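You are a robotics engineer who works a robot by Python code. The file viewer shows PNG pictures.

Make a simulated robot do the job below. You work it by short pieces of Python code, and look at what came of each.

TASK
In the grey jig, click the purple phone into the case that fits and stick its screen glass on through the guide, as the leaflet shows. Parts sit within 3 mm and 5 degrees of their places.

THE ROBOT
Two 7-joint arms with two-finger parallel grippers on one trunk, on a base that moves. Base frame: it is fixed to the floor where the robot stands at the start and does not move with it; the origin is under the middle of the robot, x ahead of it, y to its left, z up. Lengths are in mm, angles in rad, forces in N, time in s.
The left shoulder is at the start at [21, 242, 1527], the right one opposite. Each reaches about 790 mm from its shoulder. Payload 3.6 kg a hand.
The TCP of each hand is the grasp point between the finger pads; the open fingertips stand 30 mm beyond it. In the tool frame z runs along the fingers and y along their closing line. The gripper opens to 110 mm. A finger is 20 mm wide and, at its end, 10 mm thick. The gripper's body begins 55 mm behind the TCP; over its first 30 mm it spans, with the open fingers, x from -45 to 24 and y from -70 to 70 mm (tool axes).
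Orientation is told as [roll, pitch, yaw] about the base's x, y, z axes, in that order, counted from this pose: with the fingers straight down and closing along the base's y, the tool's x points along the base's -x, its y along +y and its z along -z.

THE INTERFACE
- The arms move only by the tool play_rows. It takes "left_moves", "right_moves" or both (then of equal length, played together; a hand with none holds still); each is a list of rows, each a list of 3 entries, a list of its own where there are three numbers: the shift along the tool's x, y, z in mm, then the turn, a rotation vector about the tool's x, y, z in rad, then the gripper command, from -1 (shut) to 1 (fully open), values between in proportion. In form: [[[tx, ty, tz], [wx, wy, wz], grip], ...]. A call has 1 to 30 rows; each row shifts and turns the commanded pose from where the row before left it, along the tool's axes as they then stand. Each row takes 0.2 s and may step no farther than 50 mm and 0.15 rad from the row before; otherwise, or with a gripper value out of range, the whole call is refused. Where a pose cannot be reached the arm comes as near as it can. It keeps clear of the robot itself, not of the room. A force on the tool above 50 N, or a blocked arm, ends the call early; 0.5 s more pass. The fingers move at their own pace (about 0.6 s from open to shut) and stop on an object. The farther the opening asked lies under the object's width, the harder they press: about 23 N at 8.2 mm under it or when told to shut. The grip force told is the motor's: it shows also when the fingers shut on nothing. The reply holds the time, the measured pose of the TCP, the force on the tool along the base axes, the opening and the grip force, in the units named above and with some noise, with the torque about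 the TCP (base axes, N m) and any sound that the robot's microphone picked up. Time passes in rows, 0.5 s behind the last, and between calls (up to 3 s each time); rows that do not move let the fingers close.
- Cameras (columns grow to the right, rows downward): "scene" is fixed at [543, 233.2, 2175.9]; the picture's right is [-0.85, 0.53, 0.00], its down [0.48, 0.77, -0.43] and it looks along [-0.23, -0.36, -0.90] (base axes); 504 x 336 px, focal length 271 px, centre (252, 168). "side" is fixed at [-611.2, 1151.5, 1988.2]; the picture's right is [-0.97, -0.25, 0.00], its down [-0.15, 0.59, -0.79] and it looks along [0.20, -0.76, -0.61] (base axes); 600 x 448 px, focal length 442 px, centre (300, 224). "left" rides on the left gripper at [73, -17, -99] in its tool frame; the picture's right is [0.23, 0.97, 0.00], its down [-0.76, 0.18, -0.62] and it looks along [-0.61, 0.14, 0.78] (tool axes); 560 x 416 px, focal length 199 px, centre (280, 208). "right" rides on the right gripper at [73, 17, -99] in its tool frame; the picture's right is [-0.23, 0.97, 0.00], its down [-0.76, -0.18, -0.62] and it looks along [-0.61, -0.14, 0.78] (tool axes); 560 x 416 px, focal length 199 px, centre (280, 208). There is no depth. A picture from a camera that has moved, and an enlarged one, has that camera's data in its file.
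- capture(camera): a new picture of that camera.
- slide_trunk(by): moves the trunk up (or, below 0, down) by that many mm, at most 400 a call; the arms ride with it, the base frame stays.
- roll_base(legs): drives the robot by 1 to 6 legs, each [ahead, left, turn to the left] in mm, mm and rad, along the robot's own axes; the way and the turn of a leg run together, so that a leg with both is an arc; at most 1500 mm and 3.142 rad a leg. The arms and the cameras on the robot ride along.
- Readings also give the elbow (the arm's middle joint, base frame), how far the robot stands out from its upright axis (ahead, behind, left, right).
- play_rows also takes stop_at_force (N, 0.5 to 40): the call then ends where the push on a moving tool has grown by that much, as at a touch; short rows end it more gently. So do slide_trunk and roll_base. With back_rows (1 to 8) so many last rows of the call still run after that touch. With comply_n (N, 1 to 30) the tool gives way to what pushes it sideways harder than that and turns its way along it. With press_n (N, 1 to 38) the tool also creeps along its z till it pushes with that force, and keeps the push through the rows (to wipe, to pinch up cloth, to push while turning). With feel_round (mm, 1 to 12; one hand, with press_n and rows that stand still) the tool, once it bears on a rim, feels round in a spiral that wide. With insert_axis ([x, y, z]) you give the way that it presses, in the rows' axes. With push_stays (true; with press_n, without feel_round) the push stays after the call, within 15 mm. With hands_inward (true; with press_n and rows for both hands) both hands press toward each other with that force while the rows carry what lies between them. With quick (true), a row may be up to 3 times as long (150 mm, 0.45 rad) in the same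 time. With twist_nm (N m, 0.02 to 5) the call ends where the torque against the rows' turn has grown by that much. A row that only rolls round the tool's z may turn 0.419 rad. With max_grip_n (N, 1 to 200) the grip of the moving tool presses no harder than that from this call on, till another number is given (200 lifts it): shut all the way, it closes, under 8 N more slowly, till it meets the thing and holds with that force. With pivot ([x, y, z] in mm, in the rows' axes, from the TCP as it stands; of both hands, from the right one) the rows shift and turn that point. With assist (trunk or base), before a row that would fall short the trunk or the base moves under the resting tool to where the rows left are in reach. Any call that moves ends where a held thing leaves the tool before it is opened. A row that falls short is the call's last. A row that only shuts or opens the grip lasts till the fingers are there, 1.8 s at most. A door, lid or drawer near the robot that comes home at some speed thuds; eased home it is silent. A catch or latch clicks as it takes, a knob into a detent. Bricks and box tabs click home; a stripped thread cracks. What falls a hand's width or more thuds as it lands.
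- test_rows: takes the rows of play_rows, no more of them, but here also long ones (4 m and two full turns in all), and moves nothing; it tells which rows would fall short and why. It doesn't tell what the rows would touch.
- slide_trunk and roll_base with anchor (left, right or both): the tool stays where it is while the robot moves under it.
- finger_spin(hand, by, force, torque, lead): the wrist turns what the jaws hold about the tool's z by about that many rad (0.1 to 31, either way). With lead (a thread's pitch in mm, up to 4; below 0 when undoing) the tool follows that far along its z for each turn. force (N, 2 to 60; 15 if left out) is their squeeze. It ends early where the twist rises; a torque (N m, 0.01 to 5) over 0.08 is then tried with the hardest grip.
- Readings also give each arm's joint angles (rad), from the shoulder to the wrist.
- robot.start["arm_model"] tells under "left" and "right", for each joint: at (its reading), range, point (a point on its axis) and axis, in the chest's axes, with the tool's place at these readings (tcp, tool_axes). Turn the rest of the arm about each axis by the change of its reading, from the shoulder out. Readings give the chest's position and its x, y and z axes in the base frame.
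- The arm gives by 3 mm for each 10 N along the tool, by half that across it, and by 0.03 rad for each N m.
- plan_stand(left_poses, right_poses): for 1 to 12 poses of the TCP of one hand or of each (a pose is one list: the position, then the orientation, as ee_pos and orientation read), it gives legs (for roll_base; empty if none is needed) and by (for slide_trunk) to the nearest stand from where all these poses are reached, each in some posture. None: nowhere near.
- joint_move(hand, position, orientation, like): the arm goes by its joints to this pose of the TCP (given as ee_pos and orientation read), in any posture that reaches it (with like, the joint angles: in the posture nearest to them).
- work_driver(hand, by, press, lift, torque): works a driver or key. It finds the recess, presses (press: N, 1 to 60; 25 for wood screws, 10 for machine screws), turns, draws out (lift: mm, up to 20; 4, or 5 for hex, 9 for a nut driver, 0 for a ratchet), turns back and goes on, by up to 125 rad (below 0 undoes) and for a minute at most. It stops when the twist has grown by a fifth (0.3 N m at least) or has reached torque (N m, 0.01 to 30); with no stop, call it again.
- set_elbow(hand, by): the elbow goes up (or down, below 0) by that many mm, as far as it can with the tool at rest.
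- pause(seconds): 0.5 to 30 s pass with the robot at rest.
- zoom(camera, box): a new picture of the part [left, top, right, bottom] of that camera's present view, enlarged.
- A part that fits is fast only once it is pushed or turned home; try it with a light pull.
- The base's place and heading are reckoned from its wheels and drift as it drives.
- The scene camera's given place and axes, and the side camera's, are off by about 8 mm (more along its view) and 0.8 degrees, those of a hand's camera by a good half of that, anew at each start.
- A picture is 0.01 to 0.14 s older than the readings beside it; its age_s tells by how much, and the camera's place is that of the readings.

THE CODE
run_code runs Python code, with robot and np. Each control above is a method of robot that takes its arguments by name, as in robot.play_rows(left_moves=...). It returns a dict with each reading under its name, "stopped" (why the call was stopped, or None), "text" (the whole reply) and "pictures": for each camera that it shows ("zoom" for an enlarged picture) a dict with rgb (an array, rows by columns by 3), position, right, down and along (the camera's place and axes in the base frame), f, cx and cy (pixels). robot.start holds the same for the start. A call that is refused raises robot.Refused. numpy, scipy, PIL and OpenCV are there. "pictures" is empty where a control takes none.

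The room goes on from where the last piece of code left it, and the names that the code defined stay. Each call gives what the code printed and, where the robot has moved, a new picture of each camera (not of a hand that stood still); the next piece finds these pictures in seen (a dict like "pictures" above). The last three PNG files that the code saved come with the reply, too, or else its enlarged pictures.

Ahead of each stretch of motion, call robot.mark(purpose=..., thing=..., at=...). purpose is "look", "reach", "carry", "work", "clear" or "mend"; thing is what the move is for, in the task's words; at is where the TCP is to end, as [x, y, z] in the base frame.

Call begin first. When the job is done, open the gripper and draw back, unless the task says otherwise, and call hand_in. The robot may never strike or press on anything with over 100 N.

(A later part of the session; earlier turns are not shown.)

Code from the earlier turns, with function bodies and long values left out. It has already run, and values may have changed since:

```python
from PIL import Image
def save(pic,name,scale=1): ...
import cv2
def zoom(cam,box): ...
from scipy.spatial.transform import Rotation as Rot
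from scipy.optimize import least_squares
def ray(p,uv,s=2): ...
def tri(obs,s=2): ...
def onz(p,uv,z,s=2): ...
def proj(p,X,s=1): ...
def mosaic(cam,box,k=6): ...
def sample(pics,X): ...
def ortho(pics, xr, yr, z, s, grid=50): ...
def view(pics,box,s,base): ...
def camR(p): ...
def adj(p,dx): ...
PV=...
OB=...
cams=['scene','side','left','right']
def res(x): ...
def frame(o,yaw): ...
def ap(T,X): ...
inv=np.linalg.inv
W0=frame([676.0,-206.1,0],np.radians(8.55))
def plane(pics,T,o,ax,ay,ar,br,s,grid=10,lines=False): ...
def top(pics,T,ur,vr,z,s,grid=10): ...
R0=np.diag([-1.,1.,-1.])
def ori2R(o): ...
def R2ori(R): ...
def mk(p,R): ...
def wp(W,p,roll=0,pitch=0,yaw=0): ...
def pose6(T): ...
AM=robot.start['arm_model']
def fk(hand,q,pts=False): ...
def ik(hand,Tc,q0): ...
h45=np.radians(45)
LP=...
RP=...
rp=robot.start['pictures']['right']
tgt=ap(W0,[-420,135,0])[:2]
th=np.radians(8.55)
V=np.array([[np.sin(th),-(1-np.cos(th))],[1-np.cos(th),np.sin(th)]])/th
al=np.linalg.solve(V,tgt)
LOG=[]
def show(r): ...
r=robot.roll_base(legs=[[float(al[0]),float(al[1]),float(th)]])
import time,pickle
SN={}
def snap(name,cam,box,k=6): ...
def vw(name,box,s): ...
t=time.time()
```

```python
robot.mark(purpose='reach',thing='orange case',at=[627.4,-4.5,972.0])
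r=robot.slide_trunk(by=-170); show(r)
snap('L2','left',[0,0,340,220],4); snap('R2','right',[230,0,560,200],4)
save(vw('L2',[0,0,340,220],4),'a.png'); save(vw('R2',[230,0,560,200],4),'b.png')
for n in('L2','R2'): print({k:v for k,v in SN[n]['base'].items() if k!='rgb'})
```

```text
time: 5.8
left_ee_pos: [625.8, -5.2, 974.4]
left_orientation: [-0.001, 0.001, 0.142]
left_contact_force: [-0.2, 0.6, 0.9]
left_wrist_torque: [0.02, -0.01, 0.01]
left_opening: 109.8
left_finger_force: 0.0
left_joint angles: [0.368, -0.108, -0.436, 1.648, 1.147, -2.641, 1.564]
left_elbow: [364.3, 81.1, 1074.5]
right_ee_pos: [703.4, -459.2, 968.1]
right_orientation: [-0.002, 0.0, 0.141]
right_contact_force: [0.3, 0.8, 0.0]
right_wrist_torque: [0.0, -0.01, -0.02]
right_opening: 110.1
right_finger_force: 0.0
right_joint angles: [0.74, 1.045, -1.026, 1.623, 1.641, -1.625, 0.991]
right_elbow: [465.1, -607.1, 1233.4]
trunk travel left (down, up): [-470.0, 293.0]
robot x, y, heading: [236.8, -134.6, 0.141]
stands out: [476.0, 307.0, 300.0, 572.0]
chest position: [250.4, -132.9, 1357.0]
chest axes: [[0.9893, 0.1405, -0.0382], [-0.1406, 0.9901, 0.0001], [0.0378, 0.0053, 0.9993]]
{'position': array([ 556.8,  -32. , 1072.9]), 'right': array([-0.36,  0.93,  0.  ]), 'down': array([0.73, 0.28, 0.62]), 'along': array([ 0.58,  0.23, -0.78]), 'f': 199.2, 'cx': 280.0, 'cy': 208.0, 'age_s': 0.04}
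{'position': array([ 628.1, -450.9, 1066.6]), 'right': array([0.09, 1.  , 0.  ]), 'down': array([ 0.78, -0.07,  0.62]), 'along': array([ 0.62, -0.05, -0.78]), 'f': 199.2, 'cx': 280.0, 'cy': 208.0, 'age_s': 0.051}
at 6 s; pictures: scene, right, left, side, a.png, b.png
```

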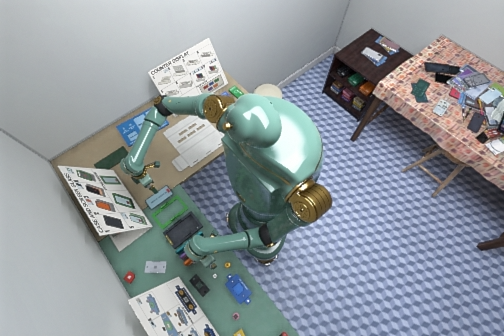

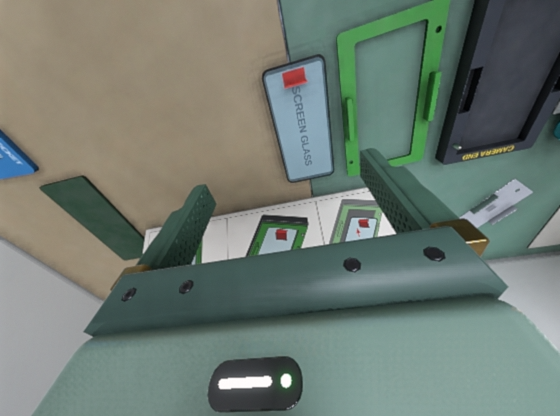

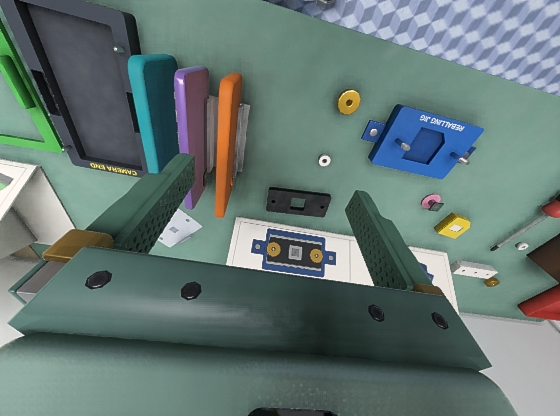

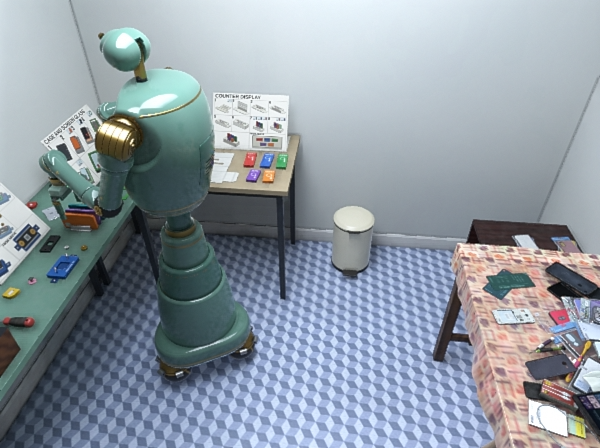

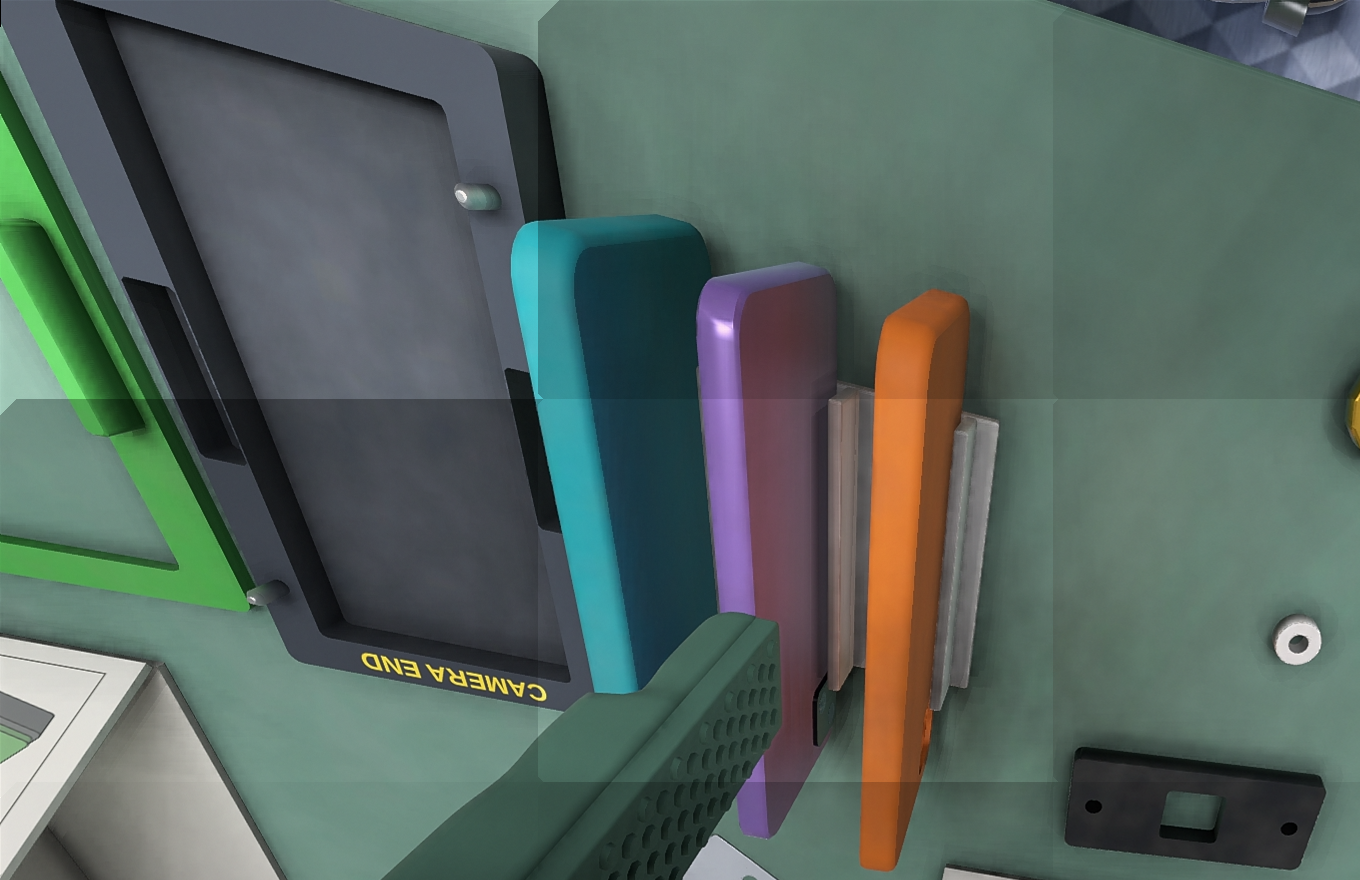

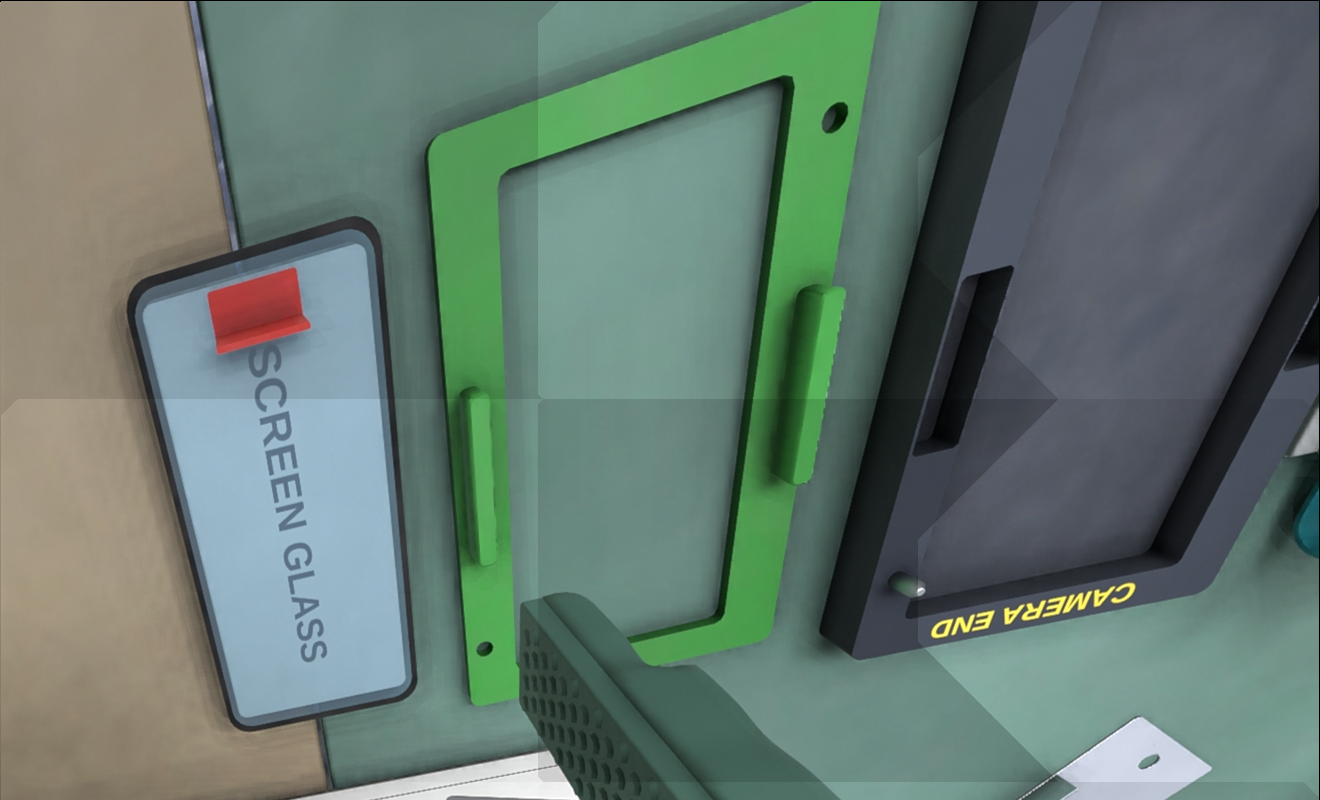

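```python
def Tread(r,h): return mk(r[h+'_ee_pos'],ori2R(r[h+'_orientation']))
def Tcam(p):
    U,_,Vt=np.linalg.svd(camR(p)); return mk(p['position'],U@Vt)
for h,c0 in(('left','L'),('right','R')):
    for r,p in((robot.start,robot.start['pictures'][h]),(LOG[0],SN[c0+'1']['base']),(LOG[1],SN[c0+'2']['base'])):
        M=inv(Tread(r,h))@Tcam(p); print(h,M[:3,3],(M[:3,:3].T*1000).round(1).tolist())
L1=vw('L1',[0,0,290,180],5);R1=vw('R1',[260,0,560,150],5);L2=vw('L2',[0,0,340,220],4);R2=vw('R2',[230,0,560,200],4)
PV.update(L1=(L1,'left',1),R1=(R1,'right',1),L2=(L2,'left',1),R2=(R2,'right',1))
def add(n,**k): OB.setdefault(n,{}).update(k)
add('holeF',L1=(388,483),R1=(343,632),R2=(484.5,649))
add('holeN',L1=(536,125),R1=(573,190),R2=(835,117.5))
add('pinF',L1=(697,572),R1=(684,567),L2=(251,599),R2=(921,591))
add('pinN',L1=(923,245),R1=(1059,55),L2=(461,196))
add('tabcorner',R1=(100,79))
add('recR_N',L1=(646,306),R1=(679,310),L2=(122,277),R2=(961,277))
add('recR_F',L1=(675,453),R1=(665,454),L2=(201,457),R2=(913,457))
add('pockNR',L1=(648,104),R1=(742,84))
add('pockNL',L1=(913,178),L2=(442,101))
add('pockFR',L1=(736,610),R1=(685,597),L2=(322,635),R2=(906,619))
add('pockFL',L1=(938,655),R1=(897,549),L2=(570,683),R2=(1176,564))
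add('tabTR',R1=(115,367),R2=(218,354))
add('tabTL',R1=(185,350),R2=(310,328))
add('tabBaseNL',R1=(175,303),R2=(296,267))
add('tabBaseNR',R1=(108,321),R2=(208,293))
add('leaf',L1=(571,643),R1=(473,717),L2=(145,661))
add('washer',L2=(1298,644))
add('bp',L1=(1378,784),L2=(1093,806))
add('mp1',L1=(1065,868),R2=(1149,761))
add('mpc',L1=(1038,819),R1=(919,700),R2=(1140,716),L2=(716,836),i=(516,622))
del OB['mpc']['i']
POST={'L1','R1','L2','R2'}
def adjl(p,dx):
    """correction in the camera's own axes"""
    T=Tcam(p)@mk(dx[:3],Rot.from_rotvec(dx[3:]).as_matrix()); return setT(p,T)
def setT(p,T):
    q=dict(p); q.update(position=T[:3,3],right=T[:3,0],down=T[:3,1],along=T[:3,2]); return q
names=list(OB)
def getcam(pn,x):
    p,cn,s=PV[pn]; k=cams.index(cn); q=adjl(p,x[6*k:6*k+6])
    if pn not in POST:
        c0=np.array([676,-206,0.]);D=mk(c0+[x[24],x[25],0],Rot.from_euler('z',x[26]).as_matrix())@mk(-c0,np.eye(3)); q=setT(q,D@Tcam(q))
    return q
def res(x):
    r=[]
    for k,cn in enumerate(cams):
        sp,sr=(6,0.009) if cn in('scene','side') else (2.8,0.005)
        r+=list(x[6*k:6*k+3]/sp)+list(x[6*k+3:6*k+6]/sr)
    r+=[x[24]/20,x[25]/20,x[26]/.03]
    CC={pn:getcam(pn,x) for pn in PV}
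    for k,n in enumerate(names):
        X=x[27+3*k:30+3*k]
        for pn,uv in OB[n].items(): r+=list((proj(CC[pn],X,PV[pn][2])-uv)/1.5)
    return np.array(r)
x0=np.zeros(27+3*len(names))
for k,n in enumerate(names): x0[27+3*k:30+3*k]=tri([(PV[pn][0],np.array(uv)/PV[pn][2]) for pn,uv in OB[n].items()],1)[0]
sol=least_squares(res,x0,loss='soft_l1',x_scale='jac'); x=sol.x; XB=x.copy()
cov=inv(sol.jac.T@sol.jac); sd=np.sqrt(np.diag(cov))
for k,cn in enumerate(cams): print(cn,x[6*k:6*k+3],np.degrees(x[6*k+3:6*k+6]),'sd',sd[6*k:6*k+3],np.degrees(sd[6*k+3:6*k+6]))
print('drift',x[24:26],np.degrees(x[26]))
PT={n:x[27+3*k:30+3*k] for k,n in enumerate(names)}
for k,n in enumerate(names): print(n,PT[n],sd[27+3*k:30+3*k].round(1),{pn:np.round(proj(getcam(pn,x),PT[n],PV[pn][2])-uv,0).astype(int).tolist() for pn,uv in OB[n].items()})
```

```text
left [ 73.7  -17.7  -99.49] [[228.5, 973.6, 0.9], [-761.5, 179.3, -622.8], [-606.5, 141.6, 782.4]]
left [ 72.58 -18.12 -99.31] [[226.7, 974.0, -1.7], [-761.6, 176.2, -623.7], [-607.1, 142.7, 781.7]]
left [ 72.2  -16.86 -98.41] [[227.3, 973.8, -1.0], [-760.8, 177.0, -624.3], [-607.8, 142.7, 781.1]]
right [ 73.32  16.63 -98.2 ] [[-225.5, 974.2, 0.5], [-762.0, -176.1, -623.2], [-607.0, -140.9, 782.1]]
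right [ 72.83  16.81 -98.63] [[-226.5, 974.0, -2.2], [-761.5, -178.5, -623.1], [-607.3, -139.5, 782.2]]
right [ 73.39  18.6  -98.54] [[-227.5, 973.8, -3.1], [-761.8, -180.0, -622.3], [-606.6, -139.2, 782.8]]
scene [  4.3   -2.16 -19.92] [ 0.16 -0.15 -0.04] sd [6.22 5.44 5.12] [0.22 0.25 0.22]
side [ 1.23  0.93 -1.67] [-0.03  0.09  0.04] sd [5.01 4.89 4.88] [0.13 0.15 0.18]
left [ 2.91 -2.29  4.78] [ 0.06 -0.35 -0.15] sd [3.55 3.36 2.75] [0.06 0.13 0.15]
right [-5.07  4.89 -0.12] [ 0.15 -0.17  0.03] sd [3.92 3.65 2.52] [0.06 0.13 0.15]
drift [-1.05 -0.35] -0.17982006042903023
holeF [ 764.32 -367.28  808.1 ] [3.3 3.9 3.1] {'c': [0, -1], 'g': [0, 1], 'f': [0, 0], 's1': [0, 0], 'L1': [1, 1], 'R1': [-1, -1], 'R2': [0, 0]}
holeN [ 629.67 -300.05  807.81] [3.2 3.8 3.1] {'c': [1, 0], 'g': [2, 0], 'f': [-2, 0], 'L1': [0, 0], 'R1': [0, -1], 'R2': [0, 1]}
pinF [ 744.47 -245.22  832.16] [3.2 3.9 3. ] {'d': [0, -2], 's1': [-1, -1], 'g': [5, 1], 'L1': [1, 0], 'R1': [-1, -2], 'L2': [0, 0], 'R2': [-1, -1]}
pinN [ 612.24 -173.04  831.76] [3.1 3.8 3. ] {'d': [1, 0], 'e': [0, 0], 'i': [-3, 4], 'L1': [2, -2], 'R1': [0, 1], 'L2': [1, 0]}
tabcorner [ 588.83 -453.    800.66] [3.3 3.9 3.2] {'c': [0, 1], 'g': [0, 0], 'f': [0, 0], 'R1': [0, 0]}
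pockNR [ 609.64 -258.56  821.2 ] [3.1 3.8 3.1] {'d': [-2, -2], 'f': [-3, 0], 'g': [3, -1], 'e': [1, 0], 'L1': [1, 0], 'R1': [0, 1]}
pockNL [ 597.95 -181.59  821.61] [3.1 3.8 3.2] {'d': [3, 2], 'i': [-1, -1], 'L1': [0, -1], 'L2': [-1, 3]}
pockFR [ 758.9  -236.47  821.9 ] [3.2 3.9 3. ] {'d': [1, 0], 'g': [2, 3], 'L1': [2, 0], 'R1': [-1, -1], 'L2': [-1, 0], 'R2': [-1, 0]}
leaf [ 805.16 -308.52  809.31] [3.3 4.  3.1] {'b': [1, -2], 'vr': [-2, 0], 'L1': [0, 1], 'R1': [-1, -2], 'L2': [0, 3]}
washer [648.32  70.6  810.06] [3.3 3.8 3.5] {'i': [1, -1], 'vr': [2, 3], 'L2': [-2, 0]}
gold [572.82  59.19 817.64] [3.2 3.8 3.7] {'d': [1, 1], 'i': [-1, 0]}
mp1 [838.65 -98.19 804.81] [3.2 3.9 3.1] {'i': [0, -1], 'e': [0, -1], 'L1': [1, 0], 'R2': [0, 1]}
mp2 [ 907.28 -142.42  803.93] [3.9 4.2 3.7] {'i': [0, 0], 'e': [0, 0]}
bp [738.67  27.66 812.13] [3.2 3.8 3.1] {'h': [0, 1], 'i': [0, 0], 'e': [0, 0], 'L1': [1, -1], 'L2': [-2, 0]}
tabTR [ 662.2  -454.55  834.33] [3.3 3.9 3.2] {'c': [-1, 1], 'g': [-1, 1], 'f': [1, 0], 'R1': [-1, -2], 'R2': [0, 0]}
tabTL [ 658.79 -431.08  834.52] [3.3 3.9 3.2] {'c': [-5, -4], 'g': [0, 0], 'f': [1, 1], 'R1': [-1, -5], 'R2': [1, 0]}
tabBaseNL [ 647.59 -432.56  814.98] [3.3 3.9 3.2] {'c': [0, -1], 'g': [0, -2], 'f': [0, 0], 'R1': [-1, -1], 'R2': [1, 2]}
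tabBaseNR [ 650.76 -455.81  815.39] [3.3 3.9 3.2] {'c': [1, 1], 'g': [-1, 0], 'f': [-1, 0], 'R1': [0, 0], 'R2': [1, 1]}
gwinNR [ 633.15 -379.86  807.06] [3.3 3.9 3.2] {'c': [0, 1], 'g': [0, -1], 'f': [-1, 1]}
gwinNL [ 622.21 -312.44  804.39] [3.2 3.9 3.2] {'c': [-1, 1], 'g': [0, -3], 'f': [-1, 1]}
gwinFR [ 772.82 -354.34  807.73] [3.3 4.  3.2] {'c': [0, 1], 'g': [0, 1], 'f': [-1, -2], 's1': [0, 0]}
gwinFL [ 760.68 -287.21  807.23] [3.2 3.9 3.2] {'c': [0, -1], 'g': [0, 1], 's1': [0, 1]}
recR_N [ 664.64 -263.06  821.18] [3.1 3.8 3. ] {'d': [-2, 0], 'g': [0, 0], 'e': [1, 1], 'L1': [1, 0], 'R1': [-1, -1], 'L2': [-1, 0], 'R2': [2, 2]}
recR_F [ 707.82 -256.64  821.74] [3.2 3.8 3. ] {'d': [0, 0], 'g': [1, 0], 'e': [-3, -1], 'L1': [0, -2], 'R1': [0, -1], 'L2': [0, 0], 'R2': [0, 0]}
pockFL [ 748.04 -160.07  821.9 ] [3.1 3.8 3. ] {'L1': [1, 0], 'R1': [-1, -2], 'L2': [-1, 0], 'R2': [0, 1]}
mpc [ 817.09 -114.14  804.79] [3.2 3.9 3.1] {'L1': [2, 0], 'R1': [-2, -1], 'R2': [1, 1], 'L2': [-1, -1]}
at 6 s; pictures: none, as the robot has not moved
```

```python
snap('Lg','left',[40,140,500,345],5); snap('Rg','right',[75,140,520,345],5)
al_=np.array([-73,17,94.]);al_/=np.linalg.norm(al_)
def nominal(h):
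    s=1 if h=='left' else -1
    a_=al_*[1,s,1]; r_=np.cross([0,0,-1.],a_); r_/=np.linalg.norm(r_); r_*=np.sign(r_[1]); d_=np.cross(a_,r_)
    return mk([73,-17*s,-98.8],np.stack([r_,d_,a_],1))
MN={h:nominal(h) for h in('left','right')}
print((MN['left'][:3,:3].T*1000).round(1))
def toolcam(p,h,dx=np.zeros(6)): return setT(p,MN[h]@mk(dx[:3],Rot.from_rotvec(dx[3:]).as_matrix()))
def marks(p,pts,col=(255,0,0)):
    im=p['rgb'].copy()
    for X in pts:
        u,v=proj(p,X); cv2.circle(im,(int(round((u-.5)*16)),int(round((v-.5)*16))),32,col,-1,cv2.LINE_AA,4)
    return im
tips=[[sx*10,sy*55,30] for sx in(1,-1) for sy in(1,-1)]
FV={}
ims=[]
for nm,h,box in(('Lg','left',[155,145,215,205]),('Lg','left',[330,180,390,240]),('Rg','right',[170,175,230,235]),('Rg','right',[345,140,405,200])):
    p=toolcam(vw(nm,box,10),h); FV[len(ims)]=p; ims.append(marks(p,tips))
Image.fromarray(np.vstack([np.hstack(ims[:2]),np.hstack(ims[2:])])).save('a.png')
Lb=vw('Lg',[40,225,500,345],3); Rb=vw('Rg',[75,215,520,345],3)
save(Lb,'b.png');save(Rb,'c.png')
```

```text
[[ 226.8  973.9    0. ]
 [-761.5  177.3 -623.4]
 [-607.2  141.4  781.9]]
at 6 s; pictures: a.png, b.png, c.png
```

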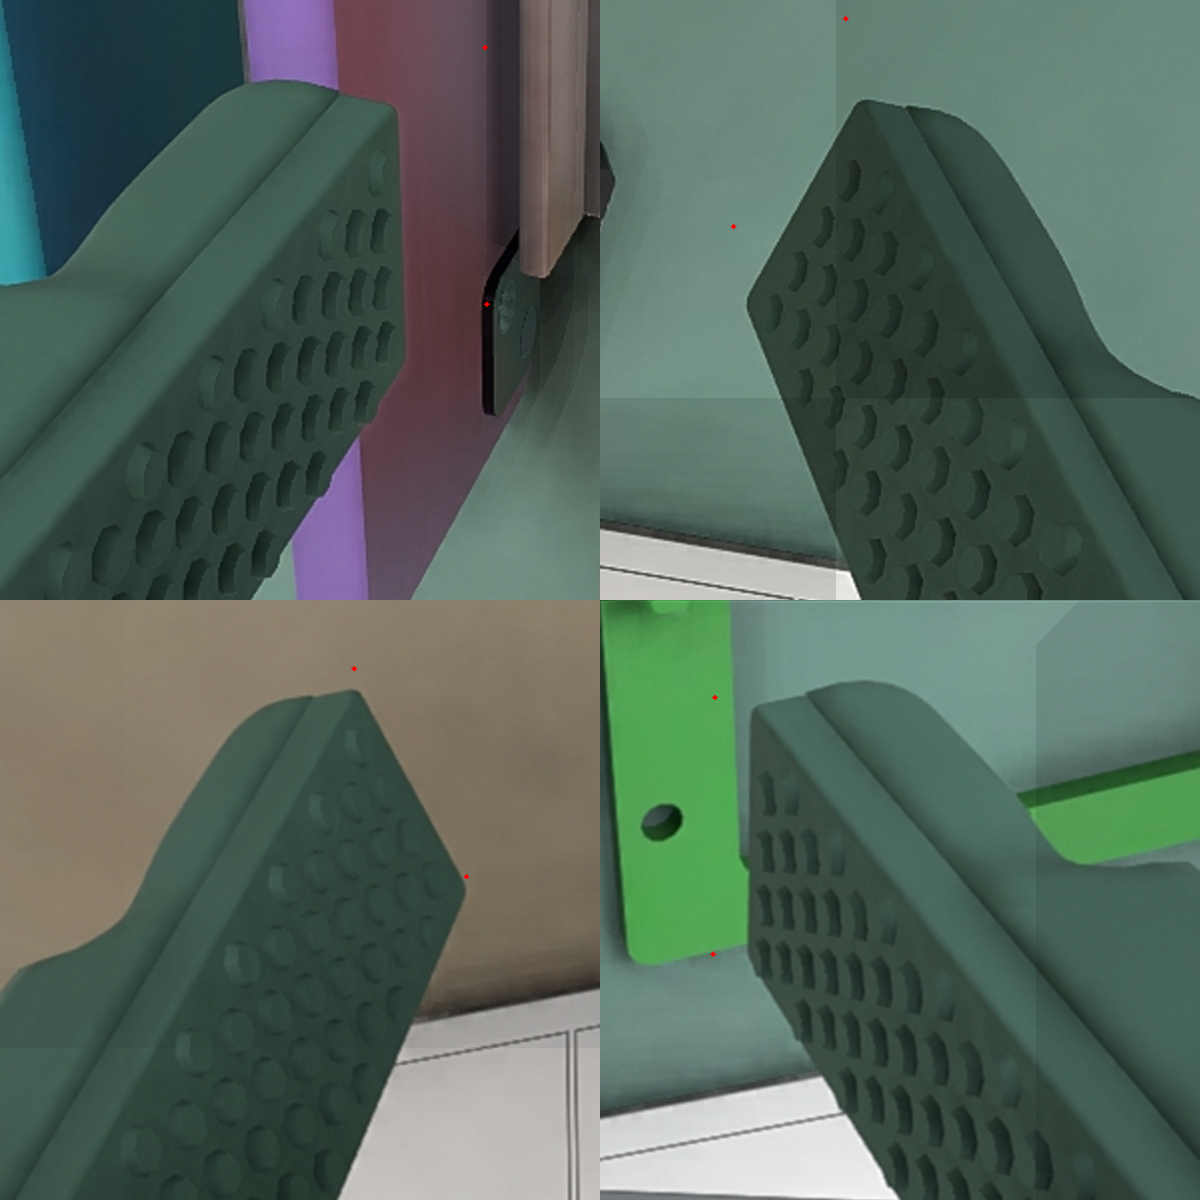

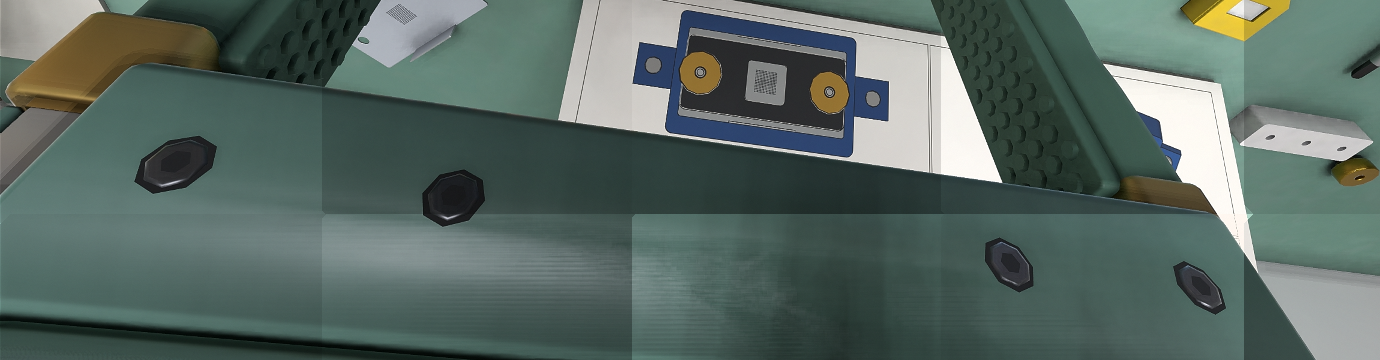

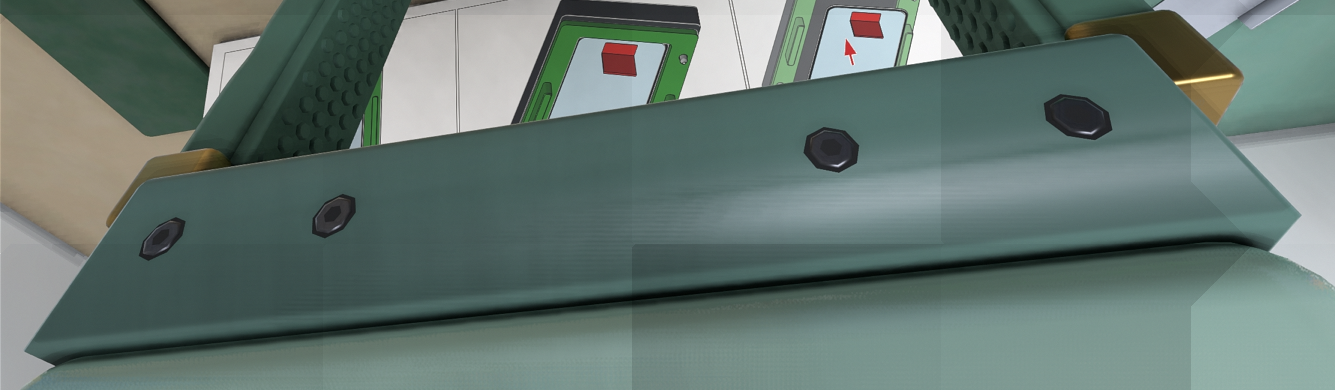

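```python
GOB=[(FV[0],'left','t+-',(398,104)),(FV[0],'left','t--',(406,364)),(FV[1],'left','t++',(264,96)),(FV[1],'left','t-+',(145,303)),
(FV[2],'right','t+-',(358,88)),(FV[2],'right','t--',(467,289)),(FV[3],'right','t++',(152,104)),(FV[3],'right','t-+',(148,357))]
for k,uv in enumerate([(176,164),(453,198),(1009,265),(1199,288),(131,63),(1215,213)]): GOB.append((Lb,'left',k,uv))
for k,uv in enumerate([(162,239),(334,216),(831,149),(1078,117),(143,181),(1130,34)]): GOB.append((Rb,'right',k,uv))
def gpt(k,gp):
    sx,sa,sb,sz,bx,by,bz,tw=gp
    if isinstance(k,str): return [tw*(1 if k[1]=='+' else -1),55*(1 if k[2]=='+' else -1),30]
    return [[sx,-sa,sz],[sx,-sb,sz],[sx,sb,sz],[sx,sa,sz],[bx,-by,bz],[bx,by,bz]][k]
def gres(dl,dr,gp,fs=1):
    r=[]
    for p,h,k,uv in GOB:
        q=toolcam(p,h,dl if h=='left' else dr); q['f']=q['f']*fs
        r+=list((proj(q,gpt(k,gp))-uv)/(2.0 if isinstance(k,str) else (0.8 if k<4 else 2)))
    r+=[(gp[7]-10)/0.5]
    return r
def r0(x): return np.r_[gres(x[:6],x[6:12],x[12:]),x[:3]/3,x[3:6]/.005,x[6:9]/3,x[9:12]/.005]
gp0=[24,45,27,-62,24,55,-55,10]
s=least_squares(r0,np.r_[np.zeros(12),gp0],x_scale='jac');x=s.x;sd=np.sqrt(np.diag(inv(s.jac.T@s.jac)))
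print(x[:3],np.degrees(x[3:6]),x[6:9],np.degrees(x[9:12]),x[12:]);print(sd[:3],np.degrees(sd[3:6]));print(s.fun.round(1))
xg=x.copy()
NP=27+3*len(names)
def res2(x): return np.r_[res(x[:NP]),gres(x[12:18],x[18:24],x[NP:NP+8])]
x0=np.r_[XB,xg[12:]]; x0[12:24]=xg[:12]
sol=least_squares(res2,x0,loss='soft_l1',x_scale='jac'); x=sol.x; XB2=x.copy()
sd=np.sqrt(np.diag(inv(sol.jac.T@sol.jac)))
for k,cn in enumerate(cams): print(cn,x[6*k:6*k+3],np.degrees(x[6*k+3:6*k+6]),'sd',sd[6*k:6*k+3],np.degrees(sd[6*k+3:6*k+6]))
print('drift',x[24:26],np.degrees(x[26]),x[NP:]); print(np.round(gres(x[12:18],x[18:24],x[NP:NP+8]),1))
PT={n:x[27+3*k:30+3*k] for k,n in enumerate(names)}
for k,n in enumerate(names): print(n,PT[n],sd[27+3*k:30+3*k].round(1),{pn:np.round(proj(getcam(pn,x),PT[n],PV[pn][2])-uv,0).astype(int).tolist() for pn,uv in OB[n].items()})
```

```text
[ 2.72 -6.    9.04] [ 0.04 -0.21 -0.28] [-0.07 -1.07  3.39] [ 0.09 -0.42  0.1 ] [ 22.88  45.36  24.88 -62.74  21.48  55.43 -53.44   9.64]
[0.22 0.46 0.14] [0.19 0.08 0.05]
[-0.2  0.2  0.3 -0.4 -1.   0.1  0.3 -0.1 -0.8 -0.8  0.3  0.3 -0.3  0.1  0.2  0.4  0.   0.5  0.1 -0.2 -0.4 -0.2  0.4 -0.2  0.1 -0.5  0.6  0.9  0.1 -0.2 -0.3
 -0.1  0.3  0.7 -0.1 -0.4  0.9  0.3  0.  -0.4 -0.7  0.9 -2.   3.   0.1 -0.7 -1.  -0.  -0.4  1.1  0.3 -1.5  0.3]
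scene [ 2.97 -1.33 -7.5 ] [ 0.03 -0.02 -0.03] sd [5.4  5.07 3.25] [0.2  0.21 0.15]
side [-3.04  0.29  3.86] [-0.1   0.2  -0.13] sd [4.86 4.6  4.75] [0.11 0.13 0.14]
left [ 2.97 -5.7   9.  ] [ 0.17 -0.29 -0.1 ] sd [0.1  0.15 0.17] [0.05 0.04 0.04]
right [-0.25 -0.89  3.42] [ 0.13 -0.35  0.06] sd [0.13 0.14 0.16] [0.05 0.05 0.04]
drift [ 0.49 -0.76] -0.16074077115083918 [ 23.07  45.07  24.71 -62.99  21.51  55.26 -53.59   9.62]
[-0.9  2.1 -0.   1.1 -1.6 -0.7  0.3 -0.8 -0.8 -1.4  0.1 -0.4 -0.1  0.   0.3  0.2  0.1  1.7 -0.2  0.3 -0.6 -1.   1.2 -1.4  0.1  0.   0.7  0.2 -0.1 -0.2  0.
 -0.1  0.4  0.8 -0.3 -0.2  1.   0.2  0.1 -0.4 -0.8]
holeF [ 761.52 -364.21  804.75] [0.5 0.3 0.6] {'c': [0, -1], 'g': [0, 1], 'f': [0, 0], 's1': [0, 0], 'L1': [3, 0], 'R1': [-1, -2], 'R2': [0, 1]}
holeN [ 628.07 -297.72  804.75] [0.3 0.3 0.6] {'c': [1, 0], 'g': [1, 1], 'f': [-3, 0], 'L1': [1, 0], 'R1': [-2, -1], 'R2': [0, 1]}
pinF [ 742.15 -243.2   828.24] [0.3 0.3 0.4] {'d': [0, -2], 's1': [0, -1], 'g': [4, 1], 'L1': [3, -1], 'R1': [-2, -2], 'L2': [0, 0], 'R2': [0, 1]}
pinN [ 611.03 -171.53  828.32] [0.3 0.3 0.5] {'d': [1, 0], 'e': [-1, 0], 'i': [-3, 5], 'L1': [4, -1], 'R1': [-1, 0], 'L2': [1, -1]}
tabcorner [ 587.31 -448.99  797.6 ] [0.4 0.4 0.8] {'c': [0, 1], 'g': [0, 0], 'f': [0, 0], 'R1': [-1, 0]}
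pockNR [ 608.17 -256.46  818.05] [0.3 0.5 0.6] {'d': [-2, -2], 'f': [-4, 0], 'g': [3, 0], 'e': [0, 0], 'L1': [3, 0], 'R1': [-1, 0]}
pockNL [ 596.84 -180.35  817.82] [0.5 0.8 1.3] {'d': [2, 1], 'i': [-1, -1], 'L1': [1, 0], 'L2': [-1, 2]}
pockFR [ 756.46 -234.53  817.95] [0.4 0.4 0.5] {'d': [1, 1], 'g': [1, 2], 'L1': [4, 0], 'R1': [-2, -1], 'L2': [-1, 0], 'R2': [0, 1]}
leaf [ 802.44 -306.    805.59] [0.7 0.6 0.8] {'b': [1, -2], 'vr': [-2, 0], 'L1': [2, 1], 'R1': [-1, -2], 'L2': [0, 3]}
washer [647.27  70.45 805.74] [0.9 0.6 1.7] {'i': [0, -1], 'vr': [2, 3], 'L2': [-1, 0]}
gold [571.91  59.14 814.08] [1.1 0.6 2.2] {'d': [1, 1], 'i': [-1, 0]}
mp1 [836.38 -97.25 800.33] [0.6 0.5 0.6] {'i': [0, -1], 'e': [1, -1], 'L1': [2, 0], 'R2': [0, 2]}
mp2 [ 905.25 -141.45  798.98] [2.2 1.3 1.8] {'i': [0, 0], 'e': [0, 0]}
bp [737.09  27.85 807.8 ] [0.7 0.4 0.7] {'h': [0, 1], 'i': [1, 0], 'e': [0, 0], 'L1': [1, -1], 'L2': [-1, 0]}
tabTR [ 659.98 -450.36  831.11] [0.3 0.3 0.8] {'c': [-1, 1], 'g': [0, 1], 'f': [0, 0], 'R1': [0, -2], 'R2': [0, 0]}
tabTL [ 656.62 -427.11  831.36] [0.4 0.3 0.8] {'c': [-4, -4], 'g': [1, 0], 'f': [1, 1], 'R1': [-1, -5], 'R2': [0, 1]}
tabBaseNL [ 645.64 -428.62  811.87] [0.4 0.3 0.8] {'c': [0, -1], 'g': [1, -1], 'f': [0, 0], 'R1': [0, -1], 'R2': [0, 3]}
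tabBaseNR [ 648.72 -451.65  812.3 ] [0.4 0.3 0.9] {'c': [1, 1], 'g': [0, 0], 'f': [-1, 0], 'R1': [0, 0], 'R2': [0, 1]}
gwinNR [ 631.43 -376.59  803.76] [0.6 0.5 1. ] {'c': [0, 1], 'g': [0, -1], 'f': [-1, 0]}
gwinNL [ 620.6  -309.69  801.18] [0.7 0.5 1.1] {'c': [-1, 1], 'g': [0, -3], 'f': [-1, 1]}
gwinFR [ 770.18 -351.48  804.19] [0.7 0.5 0.8] {'c': [0, 1], 'g': [0, 1], 'f': [-1, -2], 's1': [0, 0]}
gwinFL [ 758.2  -284.84  803.65] [0.6 0.5 0.8] {'c': [0, -1], 'g': [0, 1], 's1': [0, 1]}
recR_N [ 662.9  -260.81  817.6 ] [0.3 0.4 0.5] {'d': [-2, 0], 'g': [-1, 0], 'e': [1, 2], 'L1': [4, 0], 'R1': [-2, -1], 'L2': [-1, 0], 'R2': [3, 2]}
recR_F [ 705.75 -254.53  818.07] [0.3 0.3 0.4] {'d': [-1, 0], 'g': [0, 0], 'e': [-3, -1], 'L1': [2, -2], 'R1': [-1, -1], 'L2': [0, -1], 'R2': [0, 1]}
pockFL [ 745.93 -158.91  817.79] [0.4 0.4 0.5] {'L1': [2, 0], 'R1': [-3, -2], 'L2': [-1, 0], 'R2': [1, 2]}
mpc [ 814.68 -113.33  800.56] [0.6 0.5 0.7] {'L1': [3, 0], 'R1': [-3, -1], 'R2': [1, 3], 'L2': [-1, -1]}
at 6 s; pictures: none, as the robot has not moved
```

```python
HV=['L0','R0','L1','R1','L2','R2']; VK=dict(f='L0',i='L0',vl='L0',g='R0',h='R0',vr='R0',L1='L1',R1='R1',L2='L2',R2='R2')
def getcam3(pn,x,e):
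    q=getcam(pn,x); k=cams.index(PV[pn][1]); q['f']=q['f']*(1+e[k])
    if pn in VK:
        j=HV.index(VK[pn]); q=adjl(q,e[4+6*j:10+6*j])
    return q
def gres3(dl,dr,gp,fl,fr):
    r=[]
    for p,h,k,uv in GOB:
        q=toolcam(p,h,dl if h=='left' else dr); q['f']=q['f']*(1+(fl if h=='left' else fr))
        r+=list((proj(q,gpt(k,gp))-uv)/(2.0 if isinstance(k,str) else (0.8 if k<4 else 2)))
    return r+[(gp[7]-10)/0.5]
def res3(x,sf,sp,sr):
    e=x[NP+8:]; r=[]
    for k,cn in enumerate(cams):
        a_,b_=(6,0.009) if cn in('scene','side') else (3.5,0.005)
        r+=list(x[6*k:6*k+3]/np.array([a_,a_,2*a_]))+list(x[6*k+3:6*k+6]/b_)
    r+=[x[24]/20,x[25]/20,x[26]/.03]+list(e[:4]/sf)+list(e[4:]/np.tile([sp]*3+[sr]*3,len(HV)))
    CC={pn:getcam3(pn,x,e) for pn in PV}
    for k,n in enumerate(names):
        X=x[27+3*k:30+3*k]
        for pn,uv in OB[n].items(): r+=list((proj(CC[pn],X,PV[pn][2])-uv)/1.0)
    return np.r_[r,gres3(x[12:18],x[18:24],x[NP:NP+8],e[2],e[3])]
for sf,sp,sr in((.02,.01,1e-5),(1e-5,.5,.001),(.02,.5,.001)):
    sol=least_squares(res3,np.r_[XB2,np.zeros(40)],args=(sf,sp,sr),loss='soft_l1',x_scale='jac',max_nfev=25); x=sol.x; e=x[NP+8:]
    print('---',sf,sp,sr,'cost',sol.cost,'f%',e[:4]*100,'gp',x[NP:NP+8])
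    for k,cn in enumerate(cams): print(cn,x[6*k:6*k+3],np.degrees(x[6*k+3:6*k+6]))
    print((e[4:].reshape(-1,6)*[1,1,1,1000,1000,1000]))
    P_={n:x[27+3*k:30+3*k] for k,n in enumerate(names)}
    print({n:P_[n] for n in('holeF','holeN','pinF','pinN','pockNR','pockFL','mpc')})
```

```text
--- 0.02 0.01 1e-05 cost 142.46550732783885 f% [-0.87  0.39 -0.31 -0.59] gp [ 22.85  45.11  24.74 -62.59  21.47  55.14 -53.34   9.61]
scene [ 1.   -2.19  0.85] [0.01 0.09 0.  ]
side [-1.29  3.87  3.69] [-0.05  0.07  0.01]
left [ 2.88 -5.88  9.55] [ 0.1  -0.26 -0.07]
right [-0.05 -1.04  4.19] [ 0.08 -0.43  0.08]
[[-0. -0. -0.  0. -0. -0.]
 [ 0.  0. -0. -0.  0.  0.]
 [ 0. -0.  0. -0.  0.  0.]
 [-0. -0.  0.  0. -0. -0.]
 [-0.  0. -0.  0. -0. -0.]
 [ 0.  0.  0. -0.  0.  0.]]
{'holeF': array([ 761.46, -364.2 ,  804.92]), 'holeN': array([ 628.04, -297.51,  804.41]), 'pinF': array([ 742.14, -243.07,  828.33]), 'pinN': array([ 611.06, -171.24,  828.36]), 'pockNR': array([ 608.08, -256.05,  817.94]), 'pockFL': array([ 745.96, -158.84,  817.82]), 'mpc': array([ 814.72, -113.27,  800.81])}
--- 1e-05 0.5 0.001 cost 81.36182609568324 f% [-0.  0.  0. -0.] gp [ 23.03  45.31  24.85 -62.73  21.56  55.42 -53.4    9.64]
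scene [  0.37  -2.34 -11.41] [-0.02  0.04 -0.03]
side [-0.13  2.46  7.35] [-0.08  0.05 -0.01]
left [ 2.79 -6.11  9.02] [ 0.01 -0.23 -0.26]
right [-0.13 -1.3   3.38] [-0.02 -0.39  0.11]
[[-0.2  -0.02 -0.25  0.62 -0.44  0.27]
 [ 0.27  0.27 -0.23 -0.66  0.54  0.04]
 [ 0.76 -0.33 -0.13  0.27  0.6   0.25]
 [ 0.03 -0.45  0.4   0.21 -0.93 -0.06]
 [-0.15 -0.04  0.22 -0.09  0.01  0.18]
 [-0.19  0.9   0.05 -0.63  0.2   0.22]]
{'holeF': array([ 763.13, -364.16,  804.48]), 'holeN': array([ 629.34, -297.5 ,  804.16]), 'pinF': array([ 743.53, -243.08,  828.15]), 'pinN': array([ 612.15, -171.84,  827.64]), 'pockNR': array([ 609.29, -256.43,  817.44]), 'pockFL': array([ 747.24, -158.72,  817.55]), 'mpc': array([ 816.11, -112.98,  800.26])}
--- 0.02 0.5 0.001 cost 80.78109105525914 f% [-0.79  0.14 -0.1  -0.17] gp [ 23.01  45.24  24.81 -62.7   21.55  55.33 -53.39   9.64]
scene [-0.78 -2.42 -1.35] [-0.02  0.11 -0.02]
side [0.35 3.14 6.31] [-0.06  0.02 -0.  ]
left [ 2.79 -6.06  9.18] [ 0.03 -0.24 -0.26]
right [-0.12 -1.25  3.61] [-0.   -0.4   0.11]
[[-0.16 -0.03 -0.25  0.66 -0.38  0.29]
 [ 0.24  0.24 -0.15 -0.57  0.4   0.01]
 [ 0.79 -0.29 -0.09  0.2   0.65  0.25]
 [ 0.02 -0.39  0.49  0.15 -0.99 -0.09]
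 [-0.12 -0.03  0.14 -0.1  -0.02  0.21]
 [-0.23  0.92 -0.03 -0.59  0.24  0.22]]
{'holeF': array([ 762.92, -364.16,  804.66]), 'holeN': array([ 629.17, -297.49,  804.3 ]), 'pinF': array([ 743.32, -243.08,  828.34]), 'pinN': array([ 612.02, -171.84,  827.78]), 'pockNR': array([ 609.15, -256.42,  817.58]), 'pockFL': array([ 747.02, -158.73,  817.76]), 'mpc': array([ 815.82, -113.01,  800.53])}
at 6 s; pictures: none, as the robot has not moved
```

```python
sol=least_squares(res3,np.r_[XB2,np.zeros(40)],args=(1e-5,.5,.001),loss='soft_l1',x_scale='jac',max_nfev=25); x=sol.x; e_=x[NP+8:]; XB3=x.copy()
PT={n:x[27+3*k:30+3*k] for k,n in enumerate(names)}
def dT(dx): return mk(dx[:3],Rot.from_rotvec(dx[3:]).as_matrix())
HE={'left':dT(x[12:18]),'right':dT(x[18:24])}
MT={h:MN[h]@HE[h] for h in HE}   # true camera in tool
print({h:MT[h][:3,3] for h in MT})
CT={}
for n in('L1','R1','L2','R2'):
    j=HV.index(n); CT[n]=Tcam(SN[n]['base'])@HE[SN[n]['cam']]@dT(e_[4+6*j:10+6*j])
def pics(n,T=None): 
    T=CT[n] if T is None else T
    return [setT(p,T) for p in [SN[n]['base']]+SN[n]['pics']]
c0=(PT['pockNR']+PT['pockFL']+PT['pockNL']+PT['pockFR'])/4
v=PT['pockFR']-PT['pockNR']+PT['pockFL']-PT['pockNL']
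W=frame([c0[0],c0[1],0],np.arctan2(v[1],v[0])); print(c0,np.degrees(np.arctan2(v[1],v[0])))
for n in names: print(n,ap(inv(W),PT[n]))
ims=[top(pics(n),W,(-80,100),(70,180),879,5) for n in('L1','L2','R1')]
Image.fromarray(np.hstack(ims)).save('a.png')
ims=[top(pics(n),W,(-95,95),(-62,62),817.6,5) for n in('L1','L2','R1')]
Image.fromarray(np.hstack(ims)).save('b.png')
```

```text
{'left': array([ 72.81, -14.09, -87.94]), 'right': array([ 71.96,  16.63, -95.35])}
[ 678.01 -207.46  817.63] 8.332849764343926
holeF [  61.52 -167.38  804.48]
holeN [-61.21 -82.04 804.16]
pinF [ 59.66 -44.74 828.15]
pinN [-60.    44.79 827.64]
tabcorner [-123.99 -226.01  798.12]
pockNR [-75.09 -38.5  817.44]
pockNL [-75.57  38.5  817.63]
pockFR [ 75.1  -38.19 817.92]
leaf [ 110.35 -115.82  804.95]
washer [ 10.23 279.55 805.49]
gold [-65.3  279.14 811.68]
mp1 [174.09  86.19 800.4 ]
mp2 [235.33  32.86 799.76]
bp [ 92.96 224.69 808.45]
tabTR [ -52.06 -238.02  831.75]
tabTL [ -51.93 -214.57  831.64]
tabBaseNL [ -63.23 -214.42  812.4 ]
tabBaseNR [ -63.45 -237.65  812.72]
gwinNR [ -69.82 -160.59  804.42]
gwinNL [-70.89 -92.74 801.83]
gwinFR [  71.73 -155.9   804.38]
gwinFL [ 69.45 -88.07 803.88]
recR_N [-21.46 -50.68 817.38]
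recR_F [ 21.97 -50.6  817.89]
pockFL [ 75.56  38.19 817.55]
mpc [150.33  73.46 800.26]
at 6 s; pictures: a.png, b.png
```

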